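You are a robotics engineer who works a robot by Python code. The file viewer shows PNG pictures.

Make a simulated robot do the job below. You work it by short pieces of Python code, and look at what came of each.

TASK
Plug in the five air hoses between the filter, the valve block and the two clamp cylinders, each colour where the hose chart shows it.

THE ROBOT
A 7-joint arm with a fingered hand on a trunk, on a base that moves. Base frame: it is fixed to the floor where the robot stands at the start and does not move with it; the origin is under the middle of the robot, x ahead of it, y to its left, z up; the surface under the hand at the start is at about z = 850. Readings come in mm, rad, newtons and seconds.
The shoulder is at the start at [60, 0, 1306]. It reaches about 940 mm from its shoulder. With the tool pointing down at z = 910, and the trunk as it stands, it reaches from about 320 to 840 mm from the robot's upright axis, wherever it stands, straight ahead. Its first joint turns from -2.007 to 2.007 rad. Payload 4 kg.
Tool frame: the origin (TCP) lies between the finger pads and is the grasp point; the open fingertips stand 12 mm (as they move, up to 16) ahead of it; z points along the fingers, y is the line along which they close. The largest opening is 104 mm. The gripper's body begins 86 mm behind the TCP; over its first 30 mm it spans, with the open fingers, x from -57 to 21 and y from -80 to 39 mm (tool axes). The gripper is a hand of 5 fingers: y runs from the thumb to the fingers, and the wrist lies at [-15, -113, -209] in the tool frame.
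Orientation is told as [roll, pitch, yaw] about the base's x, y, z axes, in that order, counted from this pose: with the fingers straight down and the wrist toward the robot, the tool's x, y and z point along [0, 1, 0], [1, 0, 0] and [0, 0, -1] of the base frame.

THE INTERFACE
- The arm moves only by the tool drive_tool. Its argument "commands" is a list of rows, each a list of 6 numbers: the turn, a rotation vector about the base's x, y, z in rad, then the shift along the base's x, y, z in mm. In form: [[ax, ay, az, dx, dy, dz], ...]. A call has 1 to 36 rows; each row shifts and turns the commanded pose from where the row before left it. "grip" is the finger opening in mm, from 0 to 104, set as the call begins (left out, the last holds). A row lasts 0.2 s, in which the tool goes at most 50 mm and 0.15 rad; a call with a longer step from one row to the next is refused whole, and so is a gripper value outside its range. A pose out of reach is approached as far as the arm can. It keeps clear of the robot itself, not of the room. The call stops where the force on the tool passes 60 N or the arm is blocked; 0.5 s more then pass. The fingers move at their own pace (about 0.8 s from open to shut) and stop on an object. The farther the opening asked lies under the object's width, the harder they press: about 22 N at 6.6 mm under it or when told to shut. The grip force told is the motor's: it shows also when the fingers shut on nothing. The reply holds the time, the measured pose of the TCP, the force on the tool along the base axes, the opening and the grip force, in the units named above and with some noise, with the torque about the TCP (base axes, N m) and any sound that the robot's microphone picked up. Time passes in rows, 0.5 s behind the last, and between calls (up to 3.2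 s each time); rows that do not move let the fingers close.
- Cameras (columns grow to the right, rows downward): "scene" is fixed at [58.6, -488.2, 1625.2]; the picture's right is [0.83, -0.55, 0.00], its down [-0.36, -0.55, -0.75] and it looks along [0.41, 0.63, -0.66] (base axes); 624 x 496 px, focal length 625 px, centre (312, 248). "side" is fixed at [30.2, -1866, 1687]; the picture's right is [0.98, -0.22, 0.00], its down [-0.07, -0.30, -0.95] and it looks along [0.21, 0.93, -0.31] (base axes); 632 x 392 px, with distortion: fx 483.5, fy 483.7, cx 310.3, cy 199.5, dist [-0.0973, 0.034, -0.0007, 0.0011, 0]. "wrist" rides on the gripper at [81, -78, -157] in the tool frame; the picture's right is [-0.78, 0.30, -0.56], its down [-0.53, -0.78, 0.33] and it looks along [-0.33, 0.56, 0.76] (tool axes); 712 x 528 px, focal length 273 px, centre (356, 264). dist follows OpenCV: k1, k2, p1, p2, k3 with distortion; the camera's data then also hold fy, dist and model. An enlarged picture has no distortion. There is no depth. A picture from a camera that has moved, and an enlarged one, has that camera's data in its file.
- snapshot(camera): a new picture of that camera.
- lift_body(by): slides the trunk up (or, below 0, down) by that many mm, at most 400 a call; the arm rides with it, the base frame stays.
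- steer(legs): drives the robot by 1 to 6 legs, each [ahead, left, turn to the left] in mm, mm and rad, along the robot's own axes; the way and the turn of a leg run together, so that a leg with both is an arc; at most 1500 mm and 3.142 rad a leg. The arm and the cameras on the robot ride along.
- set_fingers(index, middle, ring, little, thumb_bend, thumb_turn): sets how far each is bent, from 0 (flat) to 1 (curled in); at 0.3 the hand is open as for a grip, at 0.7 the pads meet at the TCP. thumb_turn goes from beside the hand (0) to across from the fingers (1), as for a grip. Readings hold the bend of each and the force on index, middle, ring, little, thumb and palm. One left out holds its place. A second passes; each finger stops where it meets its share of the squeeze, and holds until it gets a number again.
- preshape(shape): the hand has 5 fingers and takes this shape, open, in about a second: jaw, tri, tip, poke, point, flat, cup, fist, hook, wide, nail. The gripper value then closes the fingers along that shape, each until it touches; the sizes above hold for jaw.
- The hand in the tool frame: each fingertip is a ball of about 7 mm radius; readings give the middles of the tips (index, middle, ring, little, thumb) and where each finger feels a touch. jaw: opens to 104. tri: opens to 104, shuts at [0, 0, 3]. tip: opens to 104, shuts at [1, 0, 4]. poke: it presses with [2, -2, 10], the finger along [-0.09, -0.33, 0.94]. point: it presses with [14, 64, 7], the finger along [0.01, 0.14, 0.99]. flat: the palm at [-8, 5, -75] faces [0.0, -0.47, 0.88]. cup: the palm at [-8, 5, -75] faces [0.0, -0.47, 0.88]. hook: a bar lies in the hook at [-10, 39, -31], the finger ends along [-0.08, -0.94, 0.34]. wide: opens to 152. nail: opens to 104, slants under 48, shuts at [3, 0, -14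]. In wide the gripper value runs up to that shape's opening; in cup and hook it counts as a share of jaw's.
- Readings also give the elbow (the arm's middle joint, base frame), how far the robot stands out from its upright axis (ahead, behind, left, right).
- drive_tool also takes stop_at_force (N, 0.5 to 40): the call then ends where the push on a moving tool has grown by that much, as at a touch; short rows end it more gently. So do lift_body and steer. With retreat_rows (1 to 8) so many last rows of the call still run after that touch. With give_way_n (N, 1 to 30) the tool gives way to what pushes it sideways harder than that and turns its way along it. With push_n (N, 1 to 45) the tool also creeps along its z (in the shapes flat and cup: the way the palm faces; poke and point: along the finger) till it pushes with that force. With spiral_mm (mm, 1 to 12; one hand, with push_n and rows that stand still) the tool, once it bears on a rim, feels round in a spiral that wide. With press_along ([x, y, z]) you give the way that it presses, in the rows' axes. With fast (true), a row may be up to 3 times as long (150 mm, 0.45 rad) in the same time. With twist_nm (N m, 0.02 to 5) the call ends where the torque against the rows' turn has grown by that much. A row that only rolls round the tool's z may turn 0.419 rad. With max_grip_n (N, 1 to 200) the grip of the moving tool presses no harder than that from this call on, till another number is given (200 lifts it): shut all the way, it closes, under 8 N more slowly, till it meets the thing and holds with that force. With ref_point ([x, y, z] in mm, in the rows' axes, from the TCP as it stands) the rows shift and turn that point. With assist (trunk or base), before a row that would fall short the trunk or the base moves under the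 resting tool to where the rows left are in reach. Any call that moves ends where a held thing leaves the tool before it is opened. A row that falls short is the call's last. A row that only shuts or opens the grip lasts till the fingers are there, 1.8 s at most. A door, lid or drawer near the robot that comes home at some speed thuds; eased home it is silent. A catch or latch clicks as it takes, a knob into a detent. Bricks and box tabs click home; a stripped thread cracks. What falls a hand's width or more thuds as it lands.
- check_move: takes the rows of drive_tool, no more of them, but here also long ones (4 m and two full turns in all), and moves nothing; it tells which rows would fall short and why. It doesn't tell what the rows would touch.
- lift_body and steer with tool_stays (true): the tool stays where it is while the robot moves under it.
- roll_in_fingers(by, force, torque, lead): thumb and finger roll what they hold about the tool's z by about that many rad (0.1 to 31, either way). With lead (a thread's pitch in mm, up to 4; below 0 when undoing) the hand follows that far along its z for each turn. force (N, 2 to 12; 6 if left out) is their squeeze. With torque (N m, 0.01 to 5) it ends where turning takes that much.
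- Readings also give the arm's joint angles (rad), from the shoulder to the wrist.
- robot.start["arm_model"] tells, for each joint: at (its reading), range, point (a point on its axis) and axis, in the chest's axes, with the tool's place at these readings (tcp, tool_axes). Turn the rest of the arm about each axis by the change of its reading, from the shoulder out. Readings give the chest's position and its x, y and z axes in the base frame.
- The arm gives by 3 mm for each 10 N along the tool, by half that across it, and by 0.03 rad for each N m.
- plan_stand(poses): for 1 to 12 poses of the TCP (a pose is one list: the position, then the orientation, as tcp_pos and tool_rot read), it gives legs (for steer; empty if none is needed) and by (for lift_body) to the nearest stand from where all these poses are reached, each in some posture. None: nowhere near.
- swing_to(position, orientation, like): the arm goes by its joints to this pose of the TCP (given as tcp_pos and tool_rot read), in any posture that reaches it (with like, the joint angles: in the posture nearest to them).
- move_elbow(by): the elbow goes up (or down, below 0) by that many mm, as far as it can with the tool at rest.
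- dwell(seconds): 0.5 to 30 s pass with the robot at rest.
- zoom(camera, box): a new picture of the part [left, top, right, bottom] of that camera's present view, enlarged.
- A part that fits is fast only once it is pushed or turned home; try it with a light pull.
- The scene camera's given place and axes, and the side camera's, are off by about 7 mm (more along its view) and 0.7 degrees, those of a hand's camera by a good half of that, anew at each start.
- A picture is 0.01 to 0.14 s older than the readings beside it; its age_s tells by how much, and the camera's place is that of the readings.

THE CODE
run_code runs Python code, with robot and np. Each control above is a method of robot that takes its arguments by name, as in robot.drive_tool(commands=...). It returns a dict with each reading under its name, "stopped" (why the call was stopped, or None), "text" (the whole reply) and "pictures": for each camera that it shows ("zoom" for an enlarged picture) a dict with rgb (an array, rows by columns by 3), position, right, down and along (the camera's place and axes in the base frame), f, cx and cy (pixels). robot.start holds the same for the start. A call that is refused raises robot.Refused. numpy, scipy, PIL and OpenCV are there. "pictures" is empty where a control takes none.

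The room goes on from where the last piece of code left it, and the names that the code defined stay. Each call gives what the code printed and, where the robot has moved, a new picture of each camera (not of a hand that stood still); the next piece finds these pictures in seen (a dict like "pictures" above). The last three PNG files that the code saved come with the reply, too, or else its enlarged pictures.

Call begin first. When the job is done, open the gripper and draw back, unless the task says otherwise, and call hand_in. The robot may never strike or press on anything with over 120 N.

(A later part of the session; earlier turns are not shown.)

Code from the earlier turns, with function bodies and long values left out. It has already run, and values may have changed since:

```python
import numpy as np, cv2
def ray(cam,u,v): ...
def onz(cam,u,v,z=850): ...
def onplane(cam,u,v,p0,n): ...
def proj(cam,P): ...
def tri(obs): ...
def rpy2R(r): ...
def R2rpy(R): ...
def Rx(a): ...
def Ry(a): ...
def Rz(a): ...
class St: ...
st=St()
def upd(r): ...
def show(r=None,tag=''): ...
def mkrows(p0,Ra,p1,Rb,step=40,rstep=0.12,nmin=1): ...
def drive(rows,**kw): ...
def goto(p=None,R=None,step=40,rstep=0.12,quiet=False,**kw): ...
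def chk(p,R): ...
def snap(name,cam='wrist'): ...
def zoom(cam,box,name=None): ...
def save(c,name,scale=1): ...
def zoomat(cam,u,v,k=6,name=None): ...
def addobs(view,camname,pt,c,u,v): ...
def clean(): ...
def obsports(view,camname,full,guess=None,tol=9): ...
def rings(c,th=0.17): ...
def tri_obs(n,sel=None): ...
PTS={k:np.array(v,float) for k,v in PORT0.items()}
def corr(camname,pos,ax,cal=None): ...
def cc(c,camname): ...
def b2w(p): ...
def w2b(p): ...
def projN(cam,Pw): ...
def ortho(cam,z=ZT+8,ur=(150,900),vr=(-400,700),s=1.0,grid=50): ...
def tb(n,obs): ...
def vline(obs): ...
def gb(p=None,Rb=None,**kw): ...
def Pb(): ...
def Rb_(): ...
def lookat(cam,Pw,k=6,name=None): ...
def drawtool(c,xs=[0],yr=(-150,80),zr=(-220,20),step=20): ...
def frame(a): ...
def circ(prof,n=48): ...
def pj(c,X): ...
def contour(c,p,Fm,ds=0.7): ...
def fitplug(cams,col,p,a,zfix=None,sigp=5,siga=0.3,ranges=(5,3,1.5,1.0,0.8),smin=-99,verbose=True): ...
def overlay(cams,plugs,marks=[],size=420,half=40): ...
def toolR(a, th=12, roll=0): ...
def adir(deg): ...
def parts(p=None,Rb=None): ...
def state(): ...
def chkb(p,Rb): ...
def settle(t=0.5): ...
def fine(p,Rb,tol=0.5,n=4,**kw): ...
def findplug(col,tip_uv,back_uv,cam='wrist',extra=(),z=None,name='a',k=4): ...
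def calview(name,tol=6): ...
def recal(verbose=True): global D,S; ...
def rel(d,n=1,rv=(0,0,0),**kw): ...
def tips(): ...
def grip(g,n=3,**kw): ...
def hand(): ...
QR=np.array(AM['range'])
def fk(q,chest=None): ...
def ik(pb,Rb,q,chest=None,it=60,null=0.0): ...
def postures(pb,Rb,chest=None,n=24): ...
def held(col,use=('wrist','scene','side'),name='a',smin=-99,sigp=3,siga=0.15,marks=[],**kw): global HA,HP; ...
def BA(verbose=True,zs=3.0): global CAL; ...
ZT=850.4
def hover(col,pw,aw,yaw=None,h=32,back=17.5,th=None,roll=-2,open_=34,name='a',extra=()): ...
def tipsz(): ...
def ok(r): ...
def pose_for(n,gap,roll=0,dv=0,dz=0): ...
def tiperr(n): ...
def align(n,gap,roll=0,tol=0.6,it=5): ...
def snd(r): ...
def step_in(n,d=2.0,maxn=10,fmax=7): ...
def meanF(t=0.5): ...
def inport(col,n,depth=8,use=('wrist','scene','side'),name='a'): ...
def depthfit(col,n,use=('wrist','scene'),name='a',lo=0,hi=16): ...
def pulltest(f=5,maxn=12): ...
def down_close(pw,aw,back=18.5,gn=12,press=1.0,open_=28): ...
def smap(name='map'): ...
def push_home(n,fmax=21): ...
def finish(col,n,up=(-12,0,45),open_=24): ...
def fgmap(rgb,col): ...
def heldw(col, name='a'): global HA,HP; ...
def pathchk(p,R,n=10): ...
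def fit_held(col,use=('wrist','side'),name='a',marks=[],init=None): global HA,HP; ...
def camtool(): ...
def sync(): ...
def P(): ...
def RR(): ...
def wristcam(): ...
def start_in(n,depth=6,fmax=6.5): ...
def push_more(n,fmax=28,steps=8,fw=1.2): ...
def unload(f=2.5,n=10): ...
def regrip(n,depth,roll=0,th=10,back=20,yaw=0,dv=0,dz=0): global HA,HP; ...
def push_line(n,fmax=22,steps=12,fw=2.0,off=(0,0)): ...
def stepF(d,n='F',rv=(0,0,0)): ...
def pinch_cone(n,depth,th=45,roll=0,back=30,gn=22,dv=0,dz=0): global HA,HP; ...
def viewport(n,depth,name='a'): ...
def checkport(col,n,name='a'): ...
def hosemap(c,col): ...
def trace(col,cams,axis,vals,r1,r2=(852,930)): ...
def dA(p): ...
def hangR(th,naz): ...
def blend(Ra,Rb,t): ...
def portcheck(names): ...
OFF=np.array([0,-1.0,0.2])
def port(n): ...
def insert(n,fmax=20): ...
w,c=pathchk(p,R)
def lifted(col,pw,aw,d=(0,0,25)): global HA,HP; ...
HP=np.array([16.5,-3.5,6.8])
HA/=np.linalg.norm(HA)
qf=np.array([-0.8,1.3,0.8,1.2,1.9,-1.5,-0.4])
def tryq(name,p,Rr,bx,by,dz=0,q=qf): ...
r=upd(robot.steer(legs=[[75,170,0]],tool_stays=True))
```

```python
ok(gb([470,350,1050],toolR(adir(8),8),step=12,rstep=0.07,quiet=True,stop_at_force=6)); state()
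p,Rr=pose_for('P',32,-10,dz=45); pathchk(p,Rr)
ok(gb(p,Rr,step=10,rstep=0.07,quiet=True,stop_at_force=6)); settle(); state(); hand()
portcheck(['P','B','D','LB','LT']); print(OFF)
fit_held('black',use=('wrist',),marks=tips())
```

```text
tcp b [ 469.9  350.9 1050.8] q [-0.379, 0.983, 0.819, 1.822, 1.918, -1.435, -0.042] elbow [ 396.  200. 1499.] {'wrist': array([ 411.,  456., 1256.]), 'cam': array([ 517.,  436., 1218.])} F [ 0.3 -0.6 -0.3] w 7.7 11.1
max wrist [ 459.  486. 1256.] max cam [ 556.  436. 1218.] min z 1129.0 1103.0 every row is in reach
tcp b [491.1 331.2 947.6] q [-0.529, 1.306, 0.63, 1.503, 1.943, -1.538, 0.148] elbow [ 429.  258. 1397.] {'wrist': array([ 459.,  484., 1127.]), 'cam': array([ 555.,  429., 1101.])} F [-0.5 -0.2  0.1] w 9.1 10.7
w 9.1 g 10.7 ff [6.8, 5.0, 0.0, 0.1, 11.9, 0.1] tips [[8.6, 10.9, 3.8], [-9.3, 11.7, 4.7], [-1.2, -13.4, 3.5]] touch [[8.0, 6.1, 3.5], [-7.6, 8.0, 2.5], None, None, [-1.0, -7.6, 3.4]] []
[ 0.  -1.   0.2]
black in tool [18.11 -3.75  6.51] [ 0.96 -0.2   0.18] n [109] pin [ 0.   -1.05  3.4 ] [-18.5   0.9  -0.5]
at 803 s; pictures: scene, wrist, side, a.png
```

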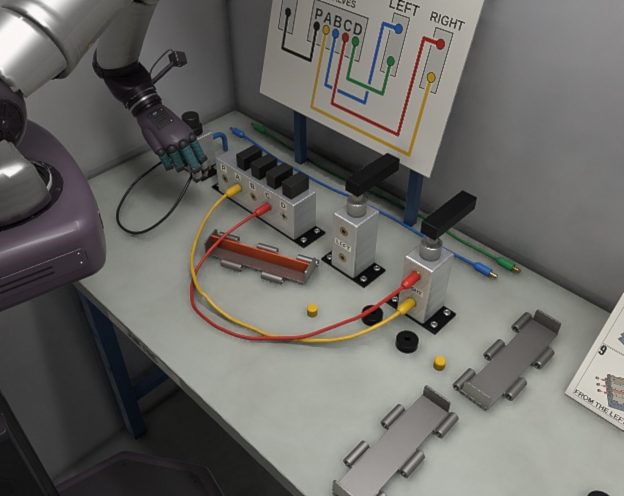

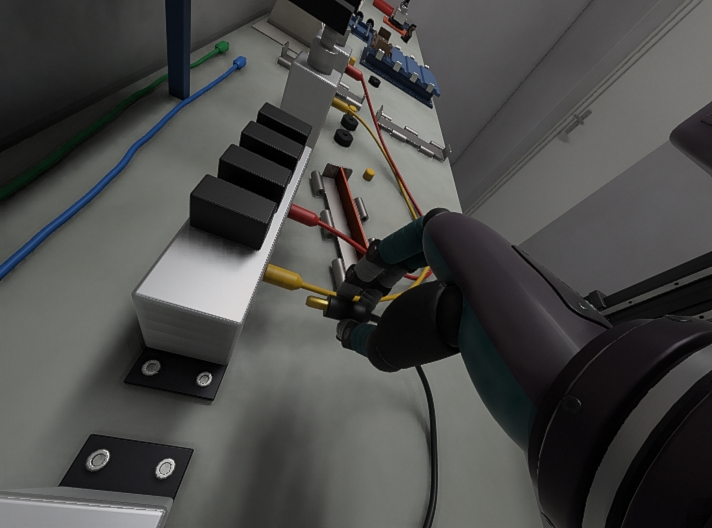

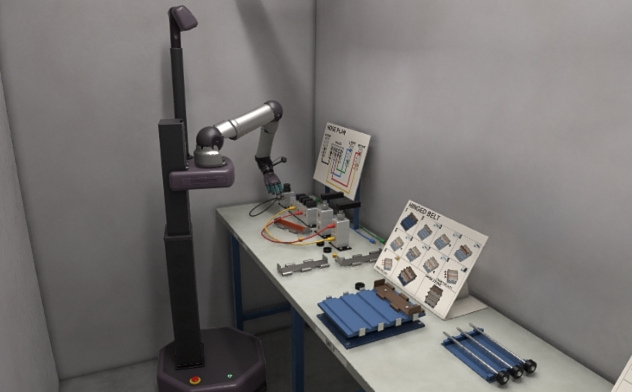

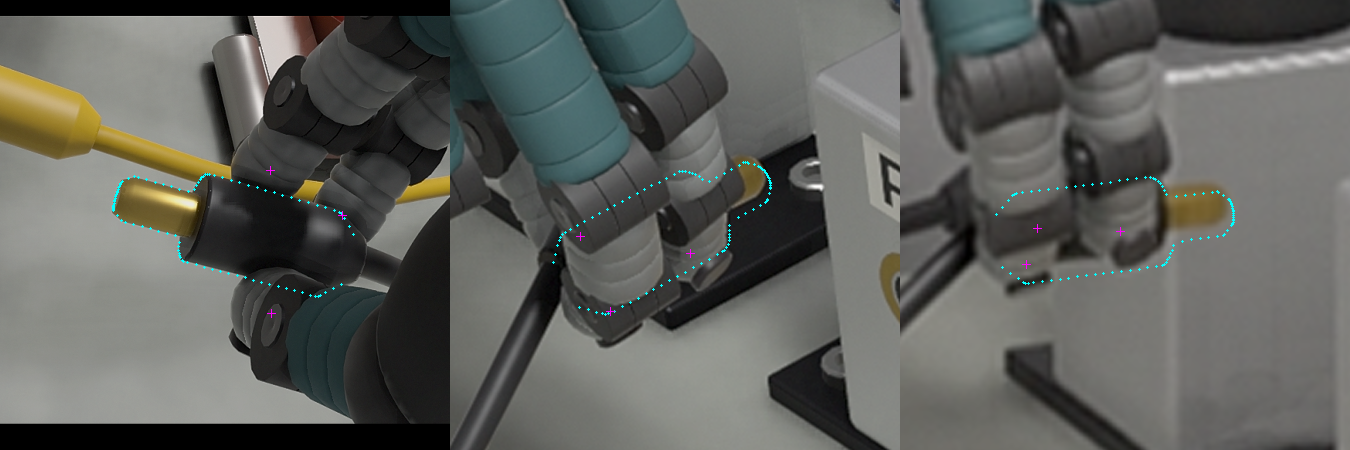

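```python
ok(rel([-55,0,10],6,stop_at_force=6)); settle(); state()
portcheck(['P','B','D','LB','LT'])
c=lookat('wrist',PTS['P'],3); save(overlay([c],[],[PTS[n] for n in 'PABCD'],size=700,half=120),'a')
```

```text
tcp b [435.9 332.6 957.4] q [-0.552, 1.265, 0.665, 1.651, 1.986, -1.529, 0.286] elbow [ 423.  263. 1410.] {'wrist': array([ 405.,  486., 1137.]), 'cam': array([ 502.,  429., 1111.])} F [0.2 0.4 0.1] w 8.7 10.8
P seen minus model [-0.4 -0.5  0.6]
B seen minus model [-0.3 -0.1  0.2]
D seen minus model [-0.2  0.   0. ]
Traceback (most recent call last):
  File "code104", line 3, in <module>
    c=lookat('wrist',PTS['P'],3); save(overlay([c],[],[PTS[n] for n in 'PABCD'],size=700,half=120),'a')
                                       ~~~~~~~^^^^^^^^^^^^^^^^^^^^^^^^^^^^^^^^^^^^^^^^^^^^^^^^^^^^
  File "code16", line 73, in overlay
    p,a=plugs[0]; cen=pj(c,(p-6*a)[None])[0]; mmpx=((p-c['position'])@c['along'])/c['f']; h=half/mmpx; k=size/(2*h)
        ~~~~~^^^
IndexError: list index out of range
at 806 s; pictures: scene, wrist, side, 1361_zoom.png, 1362_zoom.png, 1363_zoom.png
```

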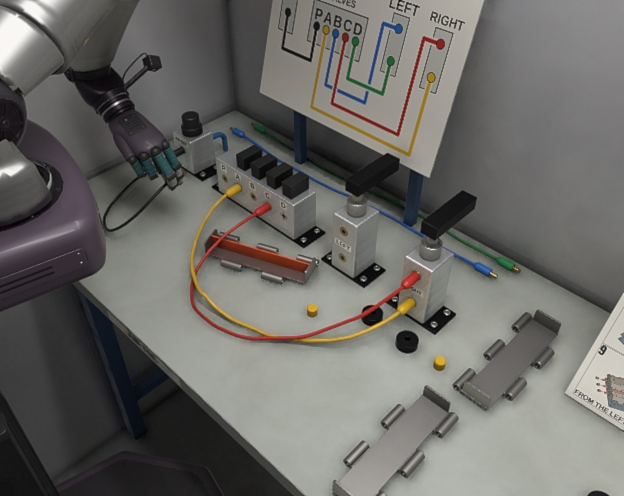

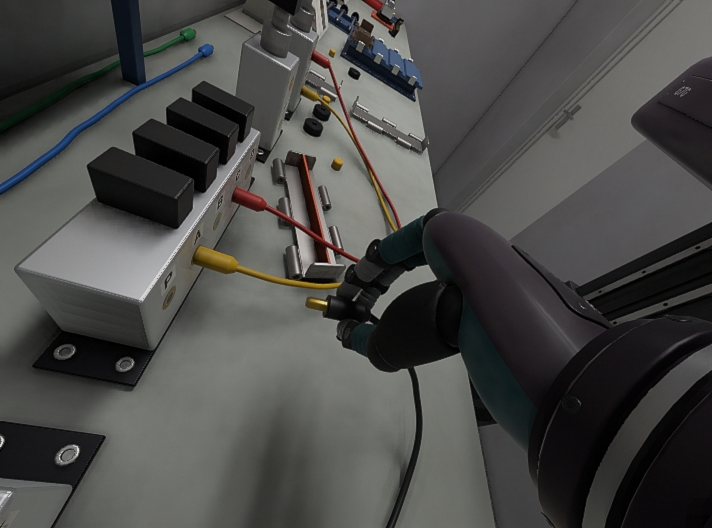

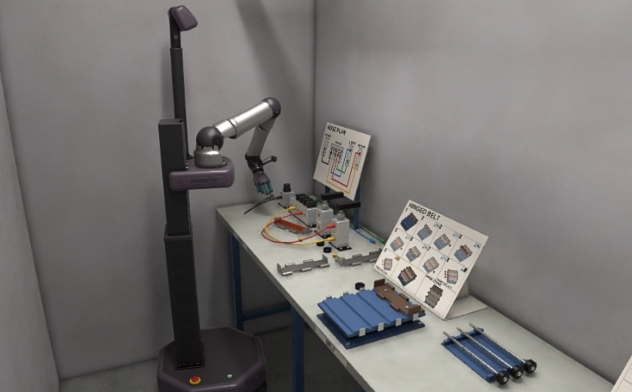

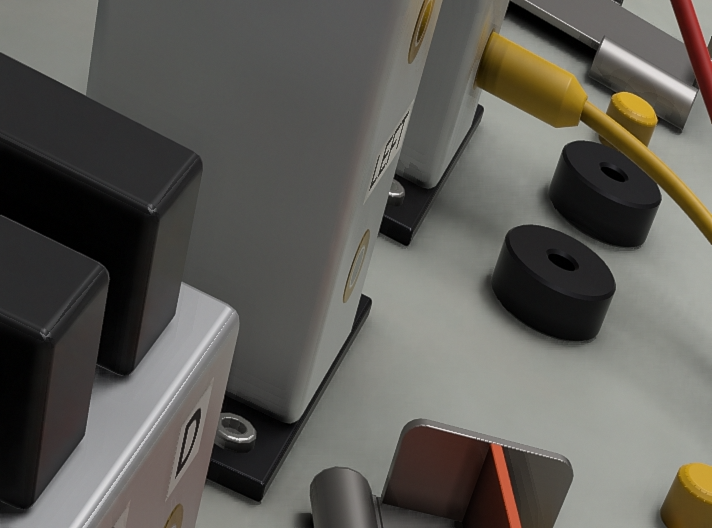

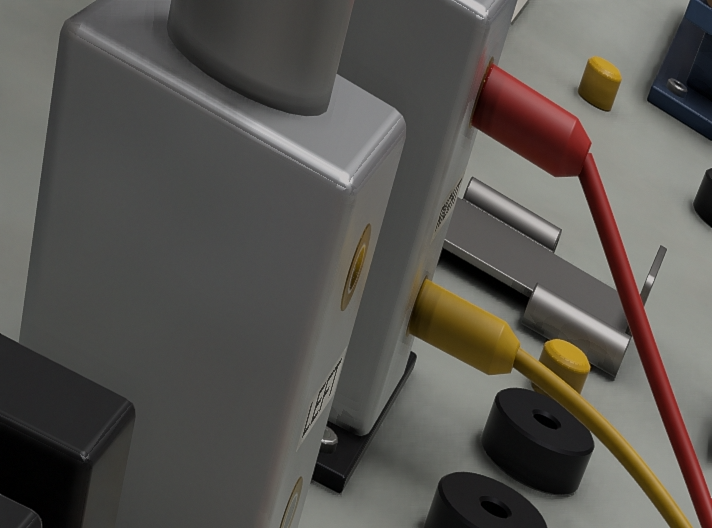

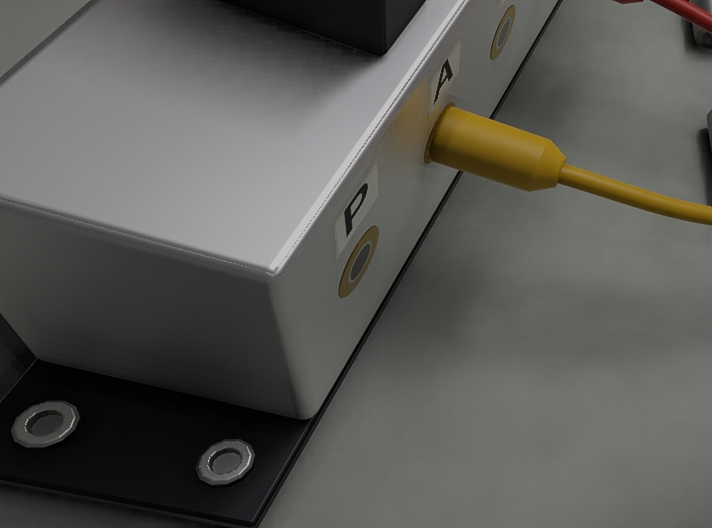

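```python
OFF=np.array([0,-0.4,0.4])
p,Rr=pose_for('P',18,-8,dz=25); ok(gb(p,Rr,step=8,quiet=True,stop_at_force=5))
align('P',18,-8); settle(); hand()
fit_held('black',use=('wrist','side'),marks=[PTS['P']])
print(tiperr('P'))
```

```text
aligned (array([-18.65,  -0.14,   0.15]), array([-0. , -0.1])) 1
w 8.6 g 10.5 ff [7.0, 5.2, 0.0, 0.0, 11.6, 0.1] tips [[10.1, 10.5, 3.5], [-8.0, 13.0, 4.2], [-1.2, -13.4, 3.5]] touch [[9.2, 6.1, 3.9], [-6.6, 8.3, 3.5], None, None, [1.2, -8.8, 2.1]] []
black in tool [18.55 -3.85  6.57] [ 0.96 -0.21  0.17] n [110, 48] pin [ 0.   -0.83  3.4 ] [-19.    1.   -0.3]
(array([-18.16,   0.2 ,   0.31]), array([0.8, 0.2]))
at 812 s; pictures: scene, wrist, side, a.png
```

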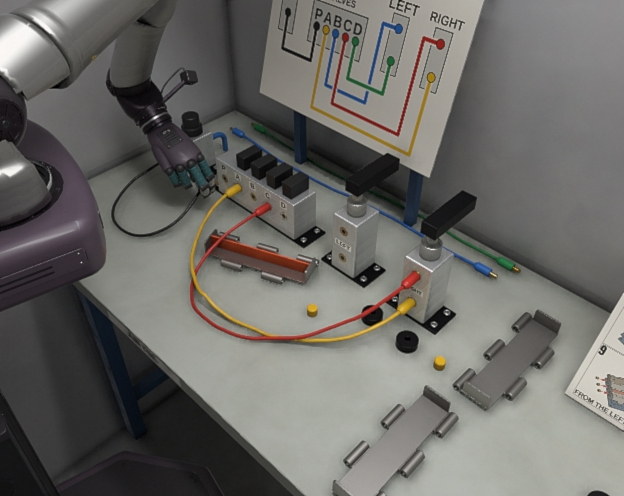

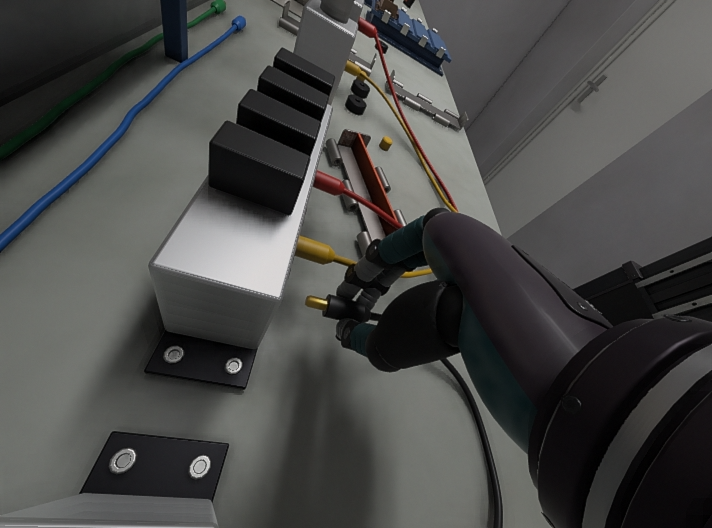

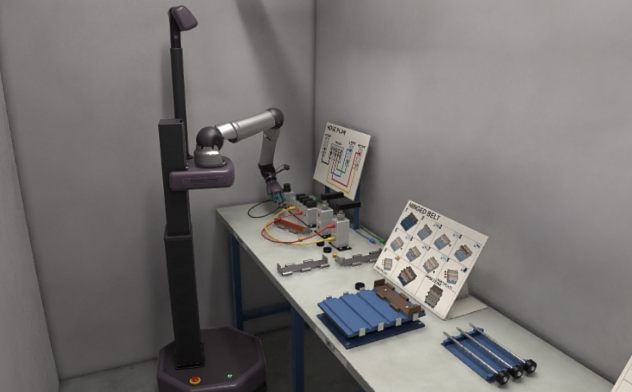

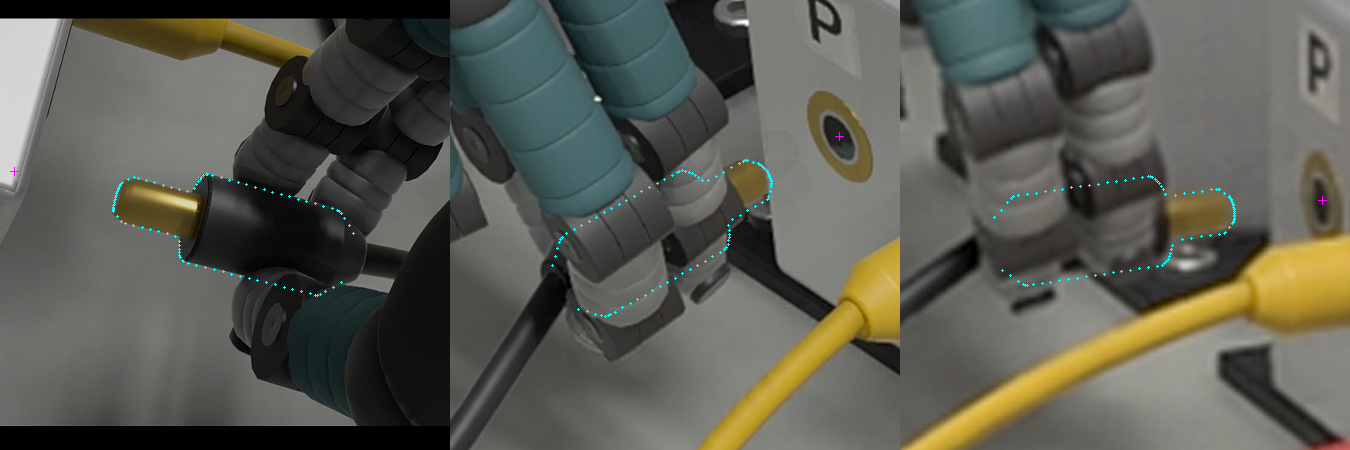

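```python
align('P',4,-8)
res=insert('P'); print(res); hand()
```

```text
aligned (array([-4.4 , -0.11,  1.38]), array([-0.2,  0.1])) 4
 in [-3.74 -1.18 -1.45] F [ 0.1 -0.   0.1]  
 in [-2.55  0.28  0.88] F [-0.   0.  -0.1]  
 in [-1.07  0.35 -0.7 ] F [ 0.2 -0.2 -0.4]  
 in [ 0.83 -1.23  1.14] F [-0.4  0.3 -0.5]  
 in [ 2.97  0.3  -0.69] F [ 0.2 -0.6 -0.3]  
 in [3.54 0.13 0.35] F [-1.6 -1.6  0. ]  
 in [ 5.23 -0.5  -0.5 ] F [-4.4 -0.6 -0.3]  
 in [ 5.77 -0.26 -0.19] F [-5.4 -1.3  0.5]  
 in [ 7.34 -0.97 -0.88] F [-5.3 -0.9  0.4]  
w 7.0 g 22.4 ff [12.8, 10.6, 0.1, 0.0, 21.7, 0.1] tips [[10.8, 9.7, 5.2], [-10.0, 13.0, 4.3], [-2.1, -12.1, 3.2]] touch [[8.6, 5.7, 5.0], [-7.8, 9.2, 3.1], None, None, [-0.6, -7.6, 3.5]] []
 push [ 7.71  0.17 -0.29] F [-7.4 -2.5  0.1] w 6.9 [13.3, 11.5, 21.1] tipx [10.2, -10.0, -2.1]  
 push [10.5  -0.57  0.08] F [-10.7  -2.2  -0.9] w 7.0 [13.0, 12.0, 21.1] tipx [10.2, -10.0, -2.1]  
 push [10.84 -1.69 -1.16] F [-12.8  -3.3   0.1] w 6.6 [13.3, 14.0, 20.7] tipx [10.2, -9.4, -2.7]  
 push [11.75 -1.13 -1.47] F [-15.   -4.2  -1. ] w 6.5 [13.4, 14.9, 20.3] tipx [10.2, -9.4, -2.7]  
 push [11.   -0.27 -0.66] F [-17.7  -4.8  -2.8] w 6.5 [13.2, 15.7, 19.9] tipx [10.2, -8.7, -2.7]  
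 push [12.84 -0.66 -1.09] F [-21.1  -5.6  -2.4] w 6.5 [13.1, 16.8, 19.7] tipx [10.2, -8.7, -2.7]  
False
w 6.5 g 22.0 ff [13.1, 16.8, 0.0, 0.0, 19.7, 0.0] tips [[10.2, 11.0, 5.3], [-8.7, 14.0, 4.7], [-2.7, -11.2, 2.4]] touch [[9.0, 7.4, 4.7], [-7.6, 9.7, 4.6], None, None, [-1.8, -6.8, 1.4]] []
at 830 s; pictures: scene, wrist, side
```

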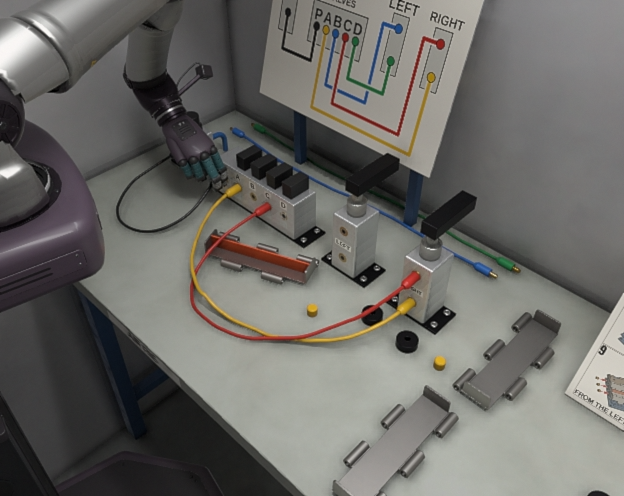

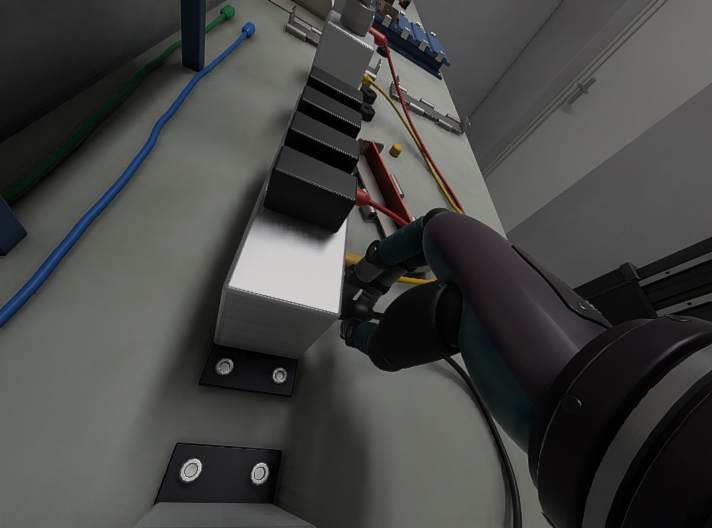

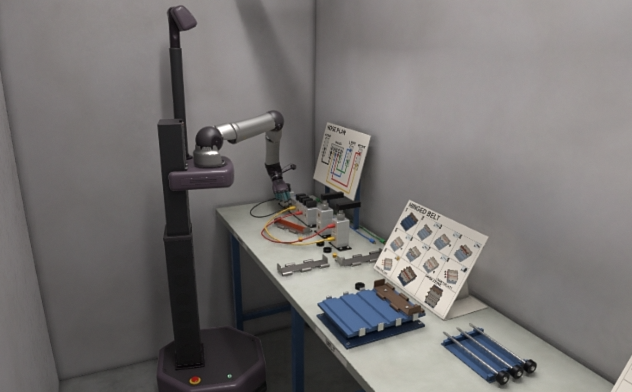

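```python
pw=PTS['P']-b2w([5,0,0]); aw=b2w([1,0,0])
cams=[lookat('wrist',pw-15*aw,5),lookat('scene',pw),lookat('side',pw)]
save(overlay(cams,[(pw,aw)],[],size=550,half=35),'a')
```

```text
at 830 s; pictures: a.png
```

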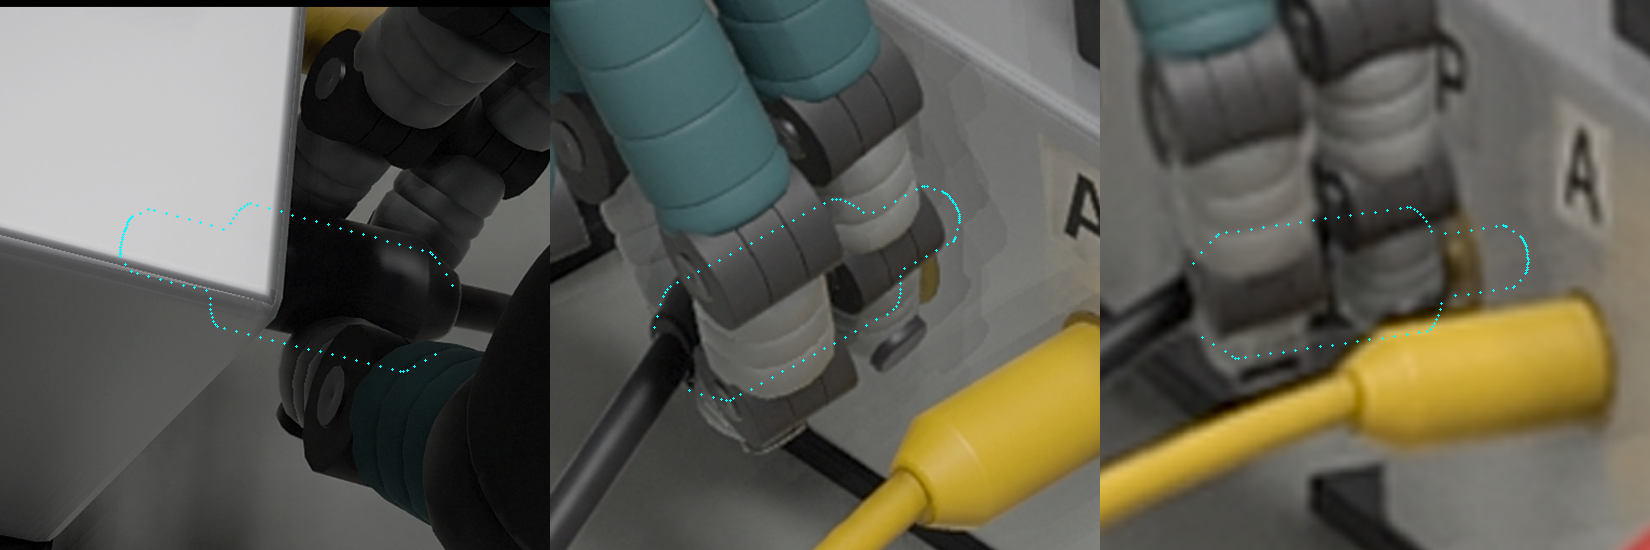

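```python
for i in range(4):
    F,s=stepF([1.3,0.0,0.3],'P')
    if s or -F[0]>26 or st.r['fingertips'][4][0]<-4.5: break
print(s, st.r.get('sound'))
```

```text
d [1.3 0.  0.3] [13.05 -0.73 -1.06] F [-21.1  -5.5  -2.6] T [ 0.    0.05 -0.2 ] w 6.5 [13.1, 17.1, 19.4] tipx [10.2, -8.7, -2.7]  
 d [1.3 0.  0.3] [13.55 -0.46 -0.74] F [-22.5  -5.   -2.5] T [-0.    0.07 -0.22] w 6.5 [12.6, 17.6, 19.9] tipx [10.2, -8.7, -2.7]  
 d [1.3 0.  0.3] [16.71 -0.41 -1.47] F [-18.8  -4.2  -3.4] T [-0.03  0.01 -0.16] w 6.5 [12.5, 16.1, 20.3] tipx [10.2, -8.7, -2.7] {'heard': 'snap'} 
True None
at 833 s; pictures: scene, wrist, side
```

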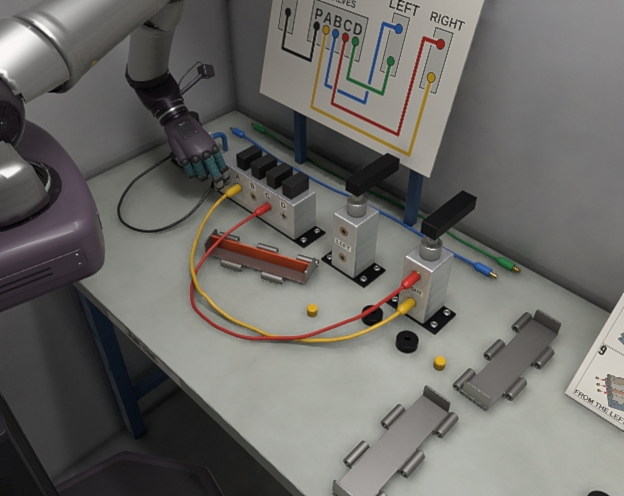

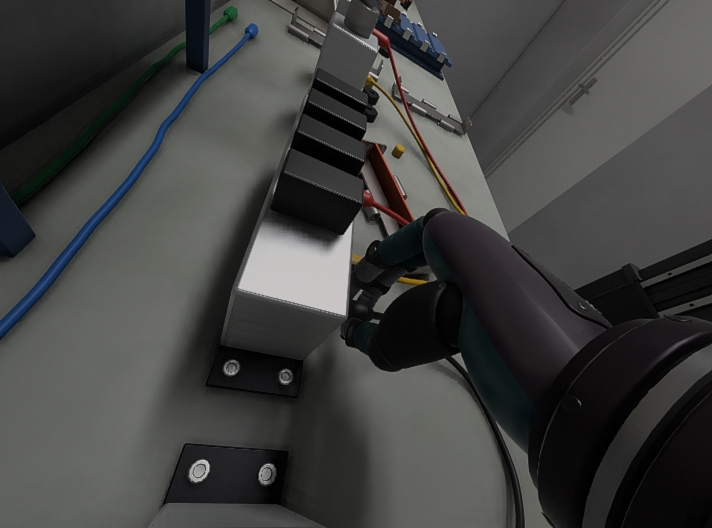

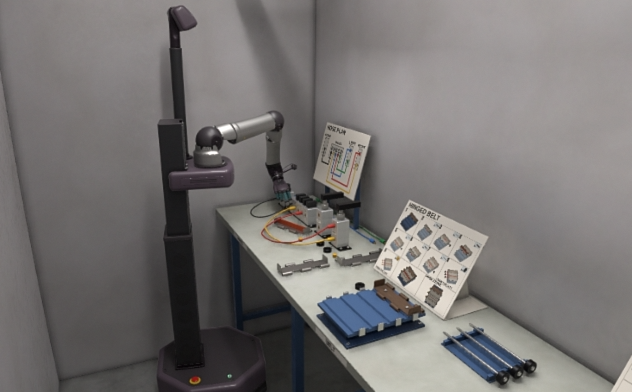

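```python
finish('black','P')
ok(rel([-45,0,40],6)); settle()
checkport('black','P'); state()
```

```text
pull [537.85 335.93 903.31] [-15.7  -3.5  -3. ] [] 
 pull [537.61 335.84 903.32] [-13.5  -2.1  -3.3] [] 
 pull [537.57 333.64 903.89] [-10.7  -1.   -3.6] [] 
 pull [539.05 335.17 902.79] [-6.3 -1.7 -1.9] [] 
 pull [538.84 335.16 902.81] [-4.7 -0.6 -2.4] [] 
 pull [536.94 333.62 901.63] [-2.  -0.8 -0.8] [] 
 pull [536.75 333.49 901.57] [ 0.9 -1.  -0.4] [] 
 pull [536.63 334.69 902.91] [ 2.5 -0.7 -0.6] [] 
 pull [537.16 335.35 903.06] [ 5.9  1.  -1.4] [] 
tcp b [478.4 332.9 988.2] q [-0.489, 1.206, 0.684, 1.585, 2.005, -1.552, 0.204] elbow [ 422.  243. 1428.] {'wrist': array([ 452.,  481., 1173.]), 'cam': array([ 545.,  420., 1147.])} F [ 0.8 -0.3  0.4] w 23.1 0.1
at 847 s; pictures: scene, wrist, side, a.png
```

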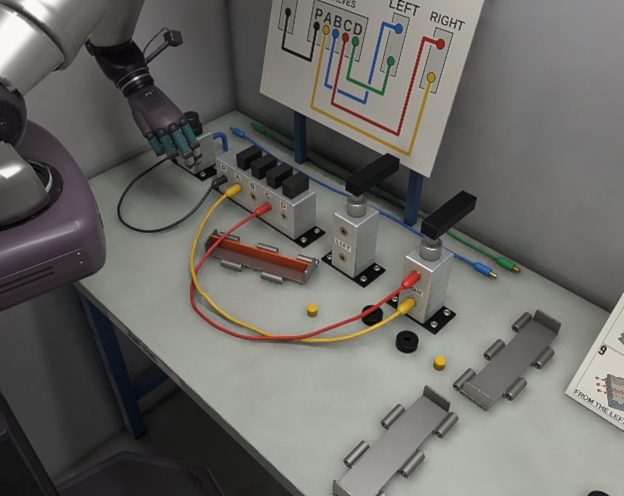

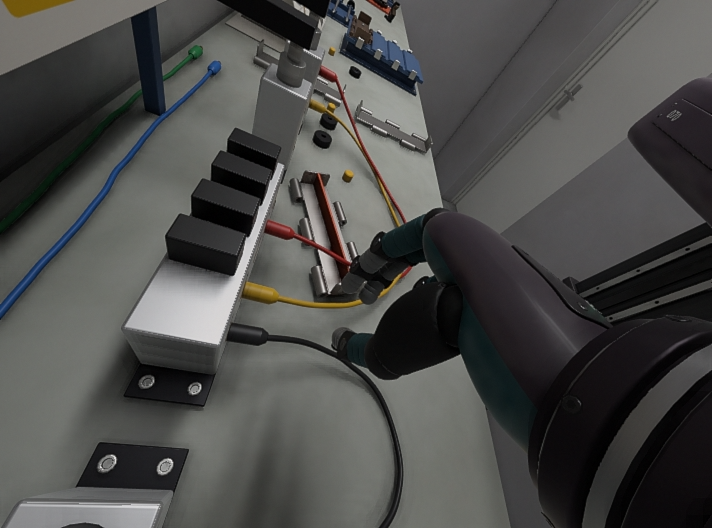

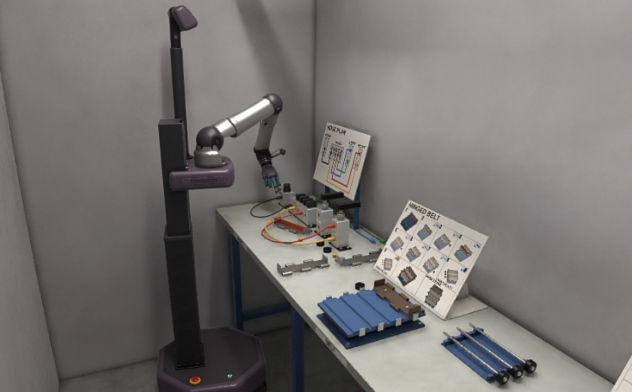

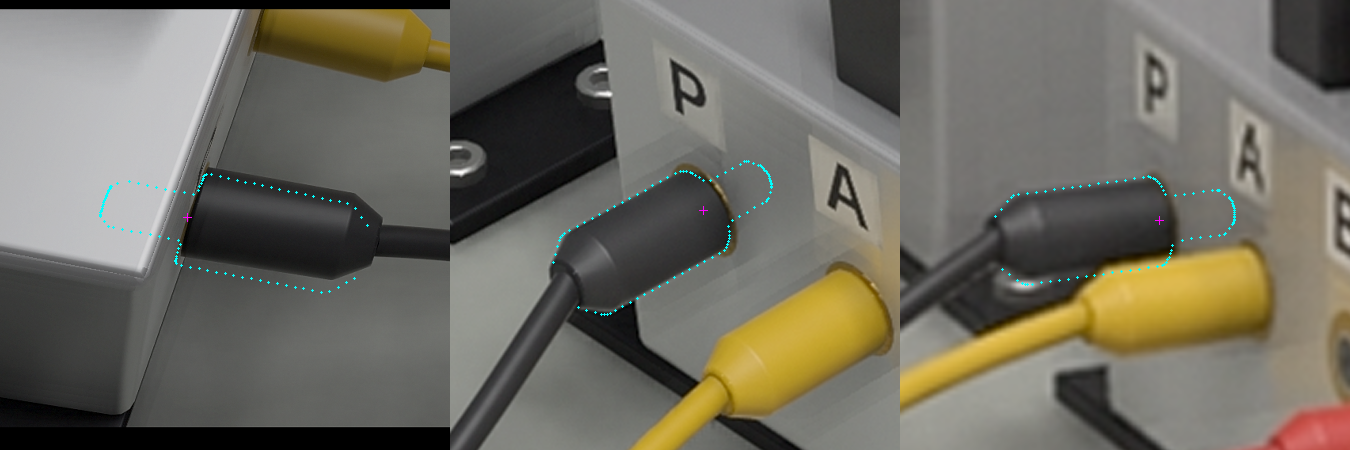

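```python
R0=toolR(adir(90),8)
ok(gb([500,380,1100],toolR(adir(45),8),step=25,quiet=True,stop_at_force=8))
pathchk([640,480,1080],R0)
ok(gb([640,480,1080],R0,step=25,quiet=True,stop_at_force=8,grip=34)); settle(); state()
pb_=b2w([729,512,858.4]); ab_=b2w([0,1,0]); pg_=b2w([776,489,858.4])
cams=[lookat('wrist',pb_,5),lookat('scene',pb_)]
pb_,ab_=fitplug(cams,'blue',pb_,ab_,zfix=ZT+8)
cg=[lookat('wrist',pg_,5),lookat('scene',pg_)]
pg_,ag_=fitplug(cg,'green',pg_,b2w([0,1,0]),zfix=ZT+8)
save(overlay(cams,[(pb_,ab_),(pg_,ag_)],[],size=600,half=90),'a')
```

```text
max wrist [ 527.  436. 1305.] max cam [ 562.  538. 1266.] min z 1285.0 1247.0 every row is in reach
tcp b [ 638.3  481.8 1079.9] q [-0.25, 1.052, 0.864, 1.539, 1.414, -0.777, -1.372] elbow [ 413.  163. 1477.] {'wrist': array([ 526.,  438., 1285.]), 'cam': array([ 561.,  540., 1247.])} F [0.3 0.3 0.1] w 31.2 0.0
blue bench p [727.03 512.83 858.49] axis [-0.01  1.   -0.  ] n [168, 125] med 0.34
green bench p [773.63 490.52 858.43] axis [-0.01  1.   -0.  ] n [168, 130] med 0.27
at 861 s; pictures: scene, wrist, side, a.png
```

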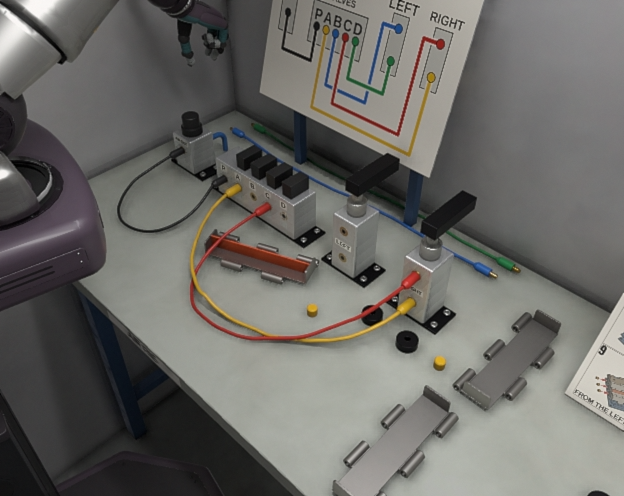

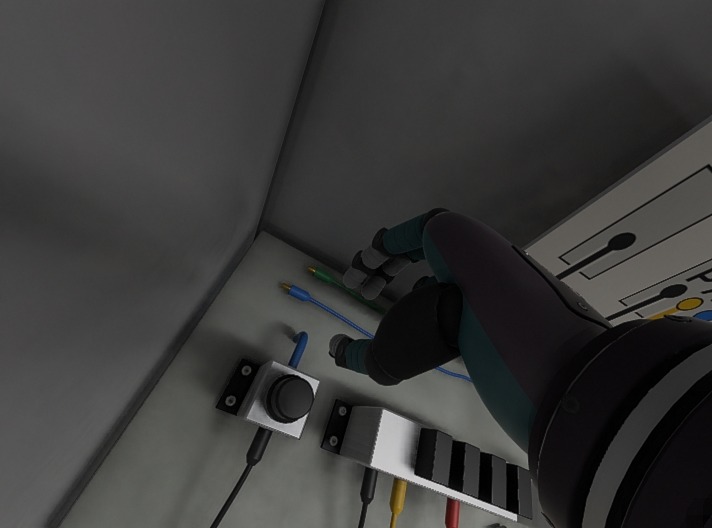

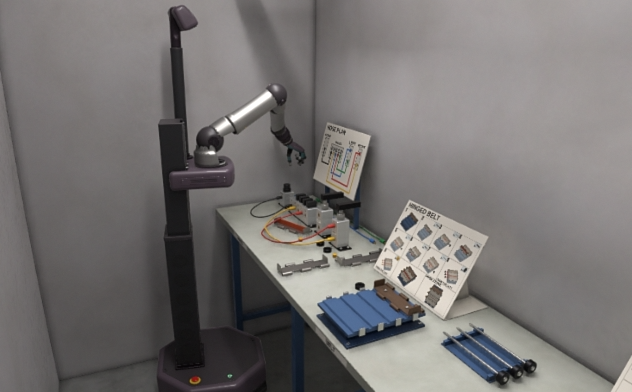

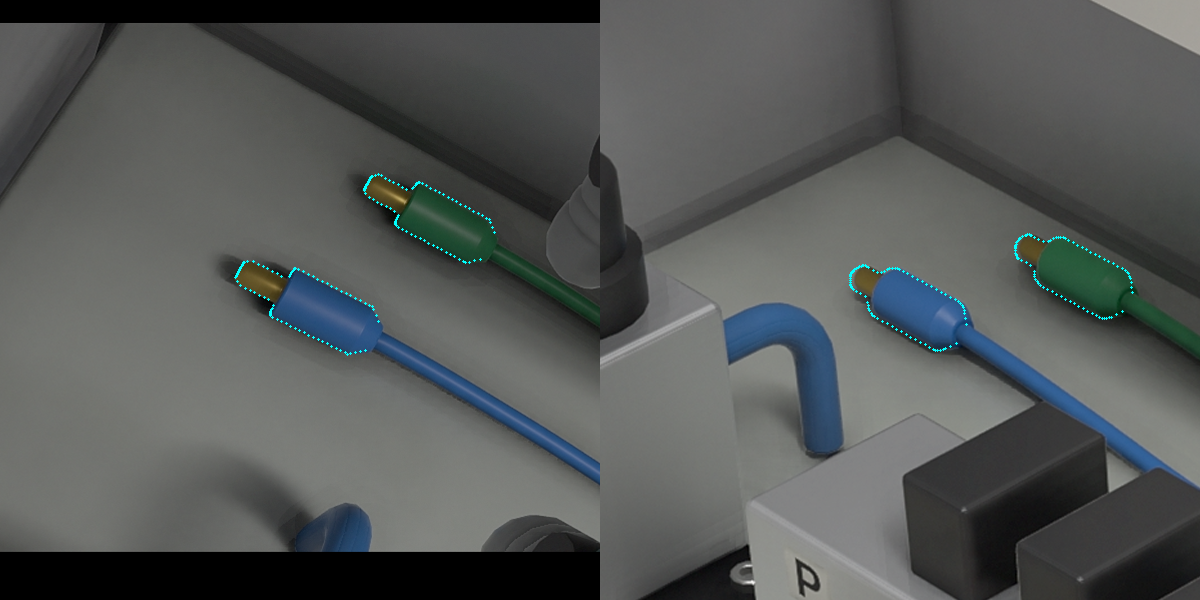

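```python
ok(gb([715,494,970],toolR(adir(90),8,-2),step=15,quiet=True,stop_at_force=6)); state()
pb_,ab_=hover('blue',pb_,ab_,back=18.5,open_=30)
```

```text
tcp b [716.4 491.9 971.2] q [-0.349, 1.363, 0.757, 1.178, 1.279, -0.658, -1.424] elbow [ 448.  202. 1375.] {'wrist': array([ 597.,  447., 1172.]), 'cam': array([ 633.,  549., 1136.])} F [ 0.2 -1.2  0.4] w 31.2 0.0
blue bench p [728.34 512.09 858.48] axis [-0.01  1.    0.  ] n [149] med 0.09
tcp b [728.4 493.8 889.1] q [-0.41, 1.546, 0.7, 0.995, 1.206, -0.581, -1.388] elbow [ 450.  224. 1311.] {'wrist': array([ 609.,  449., 1090.]), 'cam': array([ 645.,  551., 1053.])} F [-0.4  0.2  0.3] w 28.9 0.0
at 871 s; pictures: scene, wrist, side, a.png
```

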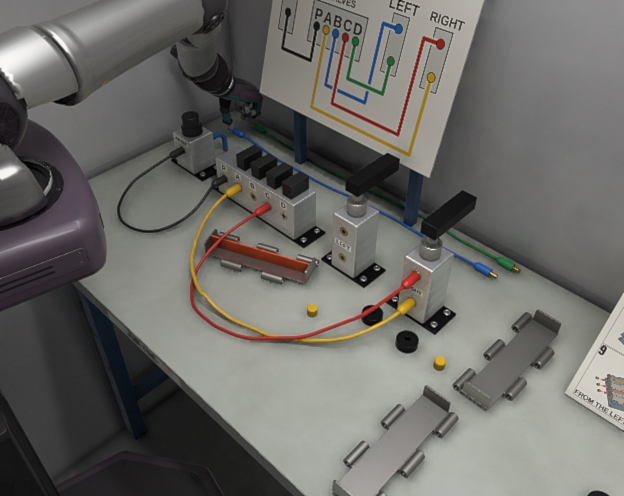

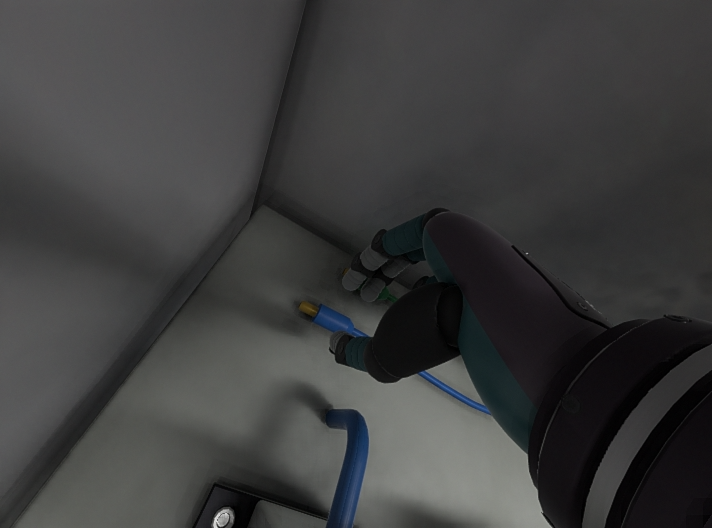

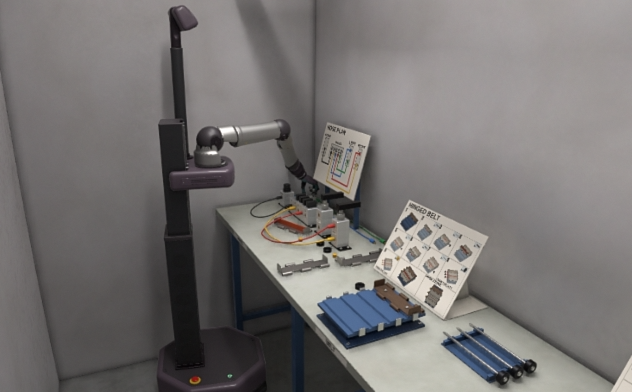

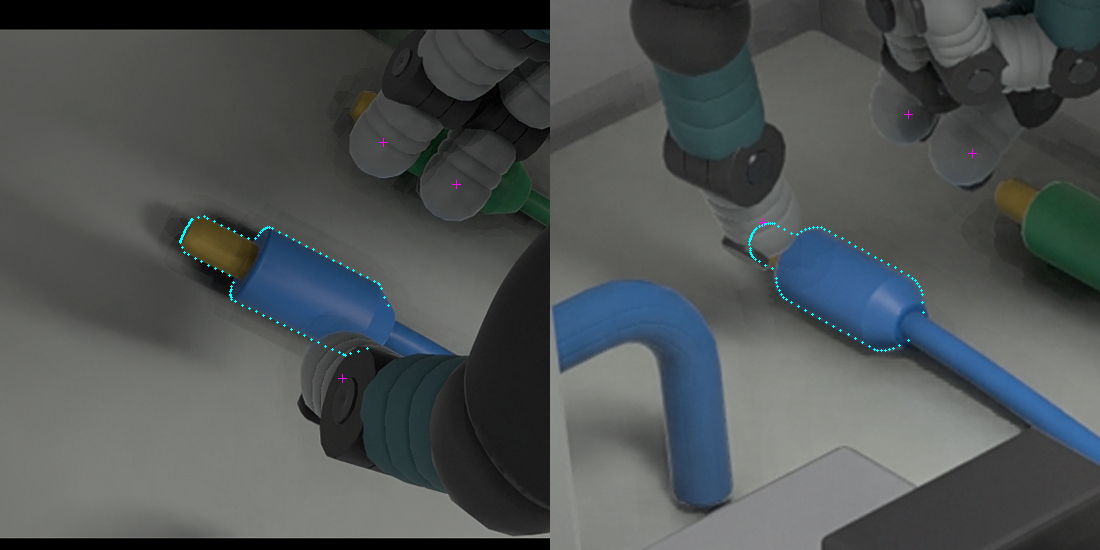

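```python
if down_close(pb_,ab_):
    lifted('blue',pb_,ab_)
```

```text
touch True [730.29 492.88 864.31] want [728.48 493.59 858.48] tips z [862.3 860.5 860.7] [0.1, 1.3, 0.1, 0.0, 0.1, 0.0] [-0.5, 0.2, 1.2]
press [730.18 492.9  864.2 ] [862.2 860.4 860.5] [0.0, 2.3, 0.0, 0.0, 0.0, 0.1] [-0.5, 1.2, 1.8]
press [730.17 492.9  864.16] [862.1 860.3 860.5] [0.0, 2.5, 0.0, 0.0, 0.1, 0.0] [-0.2, -0.4, 2.1]
press [731.97 493.7  864.81] [862.8 861.1 861.1] [0.1, 4.0, 0.0, 0.0, 0.0, 0.0] [0.1, -1.6, 4.7]
along err 0.08290638496856817
w 9.3 g 12.1 ff [6.8, 6.5, 0.0, 0.0, 11.9, 0.1] tips [[9.0, 11.1, 4.3], [-9.3, 11.8, 4.2], [0.2, -14.3, 2.7]] touch [[8.9, 5.7, 4.9], [-9.5, 7.9, 6.1], None, None, [-0.5, -8.9, 3.5]] []
[730.31 492.63 862.74] [860.2 857.7 859.6] [0.7, 0.2, 2.8]
in tool [18.73 -2.23  6.3 ] [ 0.98 -0.03  0.17]
w 8.5 g 11.9 ff [6.8, 5.4, 0.0, 0.1, 12.4, 0.0] tips [[9.0, 11.1, 4.3], [-7.6, 12.5, 4.1], [0.8, -13.6, 3.3]] touch [[9.1, 7.8, 4.8], [-6.7, 7.3, 2.9], None, None, [1.1, -8.6, 4.6]] []
at 881 s; pictures: scene, wrist, side, a.png
```

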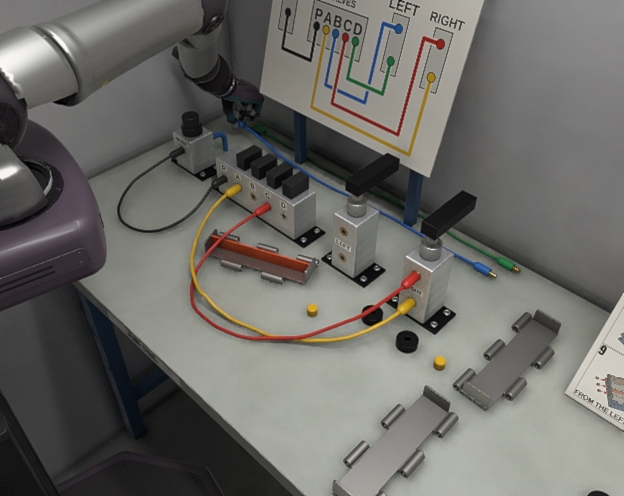

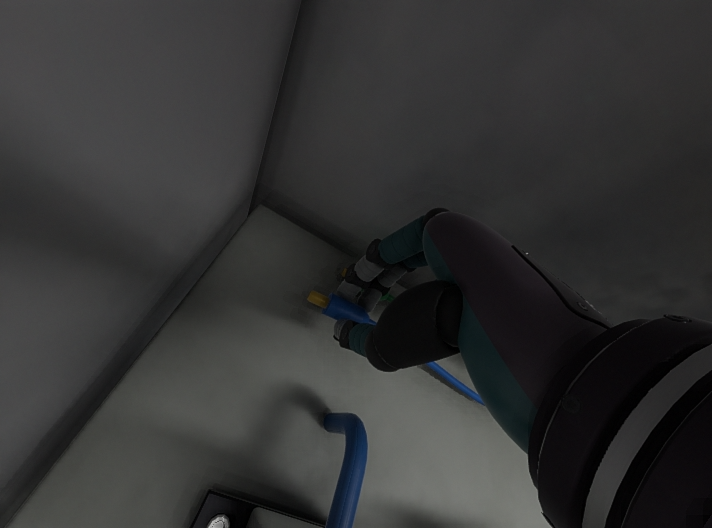

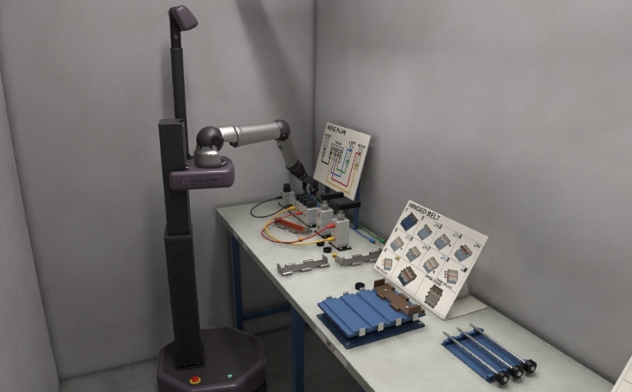

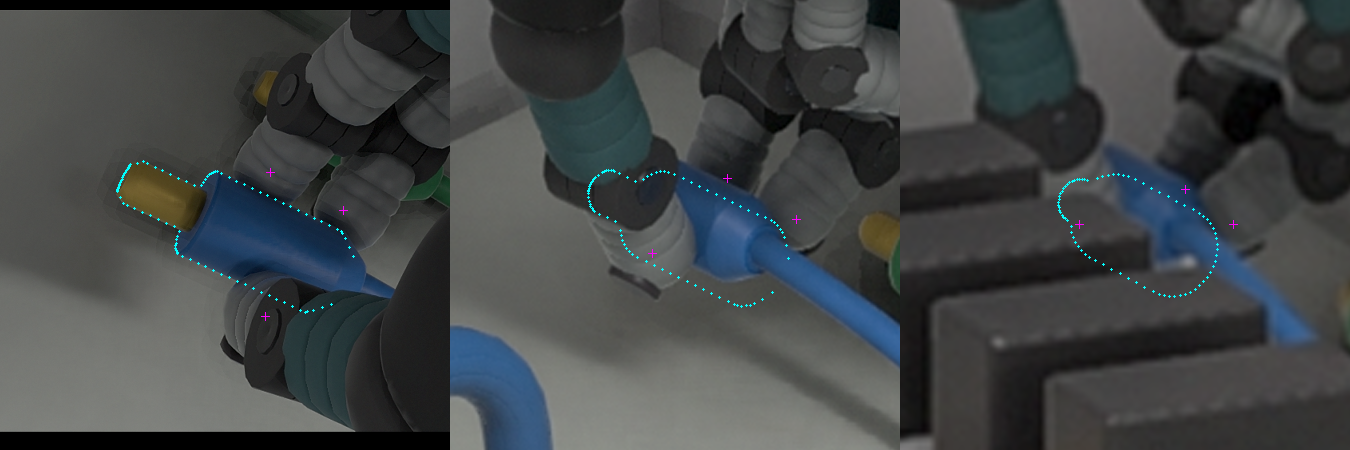

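```python
ok(rel([-5,0,70],7,stop_at_force=5)); settle(); hand()
p=P()+RR()@HP; a=RR()@HA
cw=lookat('wrist',p-8*a,5); cs=lookat('scene',p); cd=lookat('side',p)
p1,a1=fitplug([cw],'blue',p,a,ranges=(3,2,1.5,1,0.8)); print('wrist only',RR().T@(p1-P()),RR().T@a1)
save(overlay([cw,cs,cd],[(p1,a1)],tips(),size=550,half=40),'a')
```

```text
w 8.5 g 12.0 ff [6.8, 5.3, 0.0, 0.0, 12.5, 0.0] tips [[9.0, 11.1, 4.3], [-7.6, 12.5, 4.1], [0.8, -13.6, 3.3]] touch [[9.4, 7.0, 5.0], [-7.3, 7.1, 3.2], None, None, [1.2, -8.4, 4.0]] []
blue bench p [722.59 512.18 947.76] axis [-0.02  1.   -0.05] n [133] med 0.08
wrist only [16.65  0.47 11.95] [ 0.98 -0.02  0.19]
at 885 s; pictures: scene, wrist, side, a.png
```

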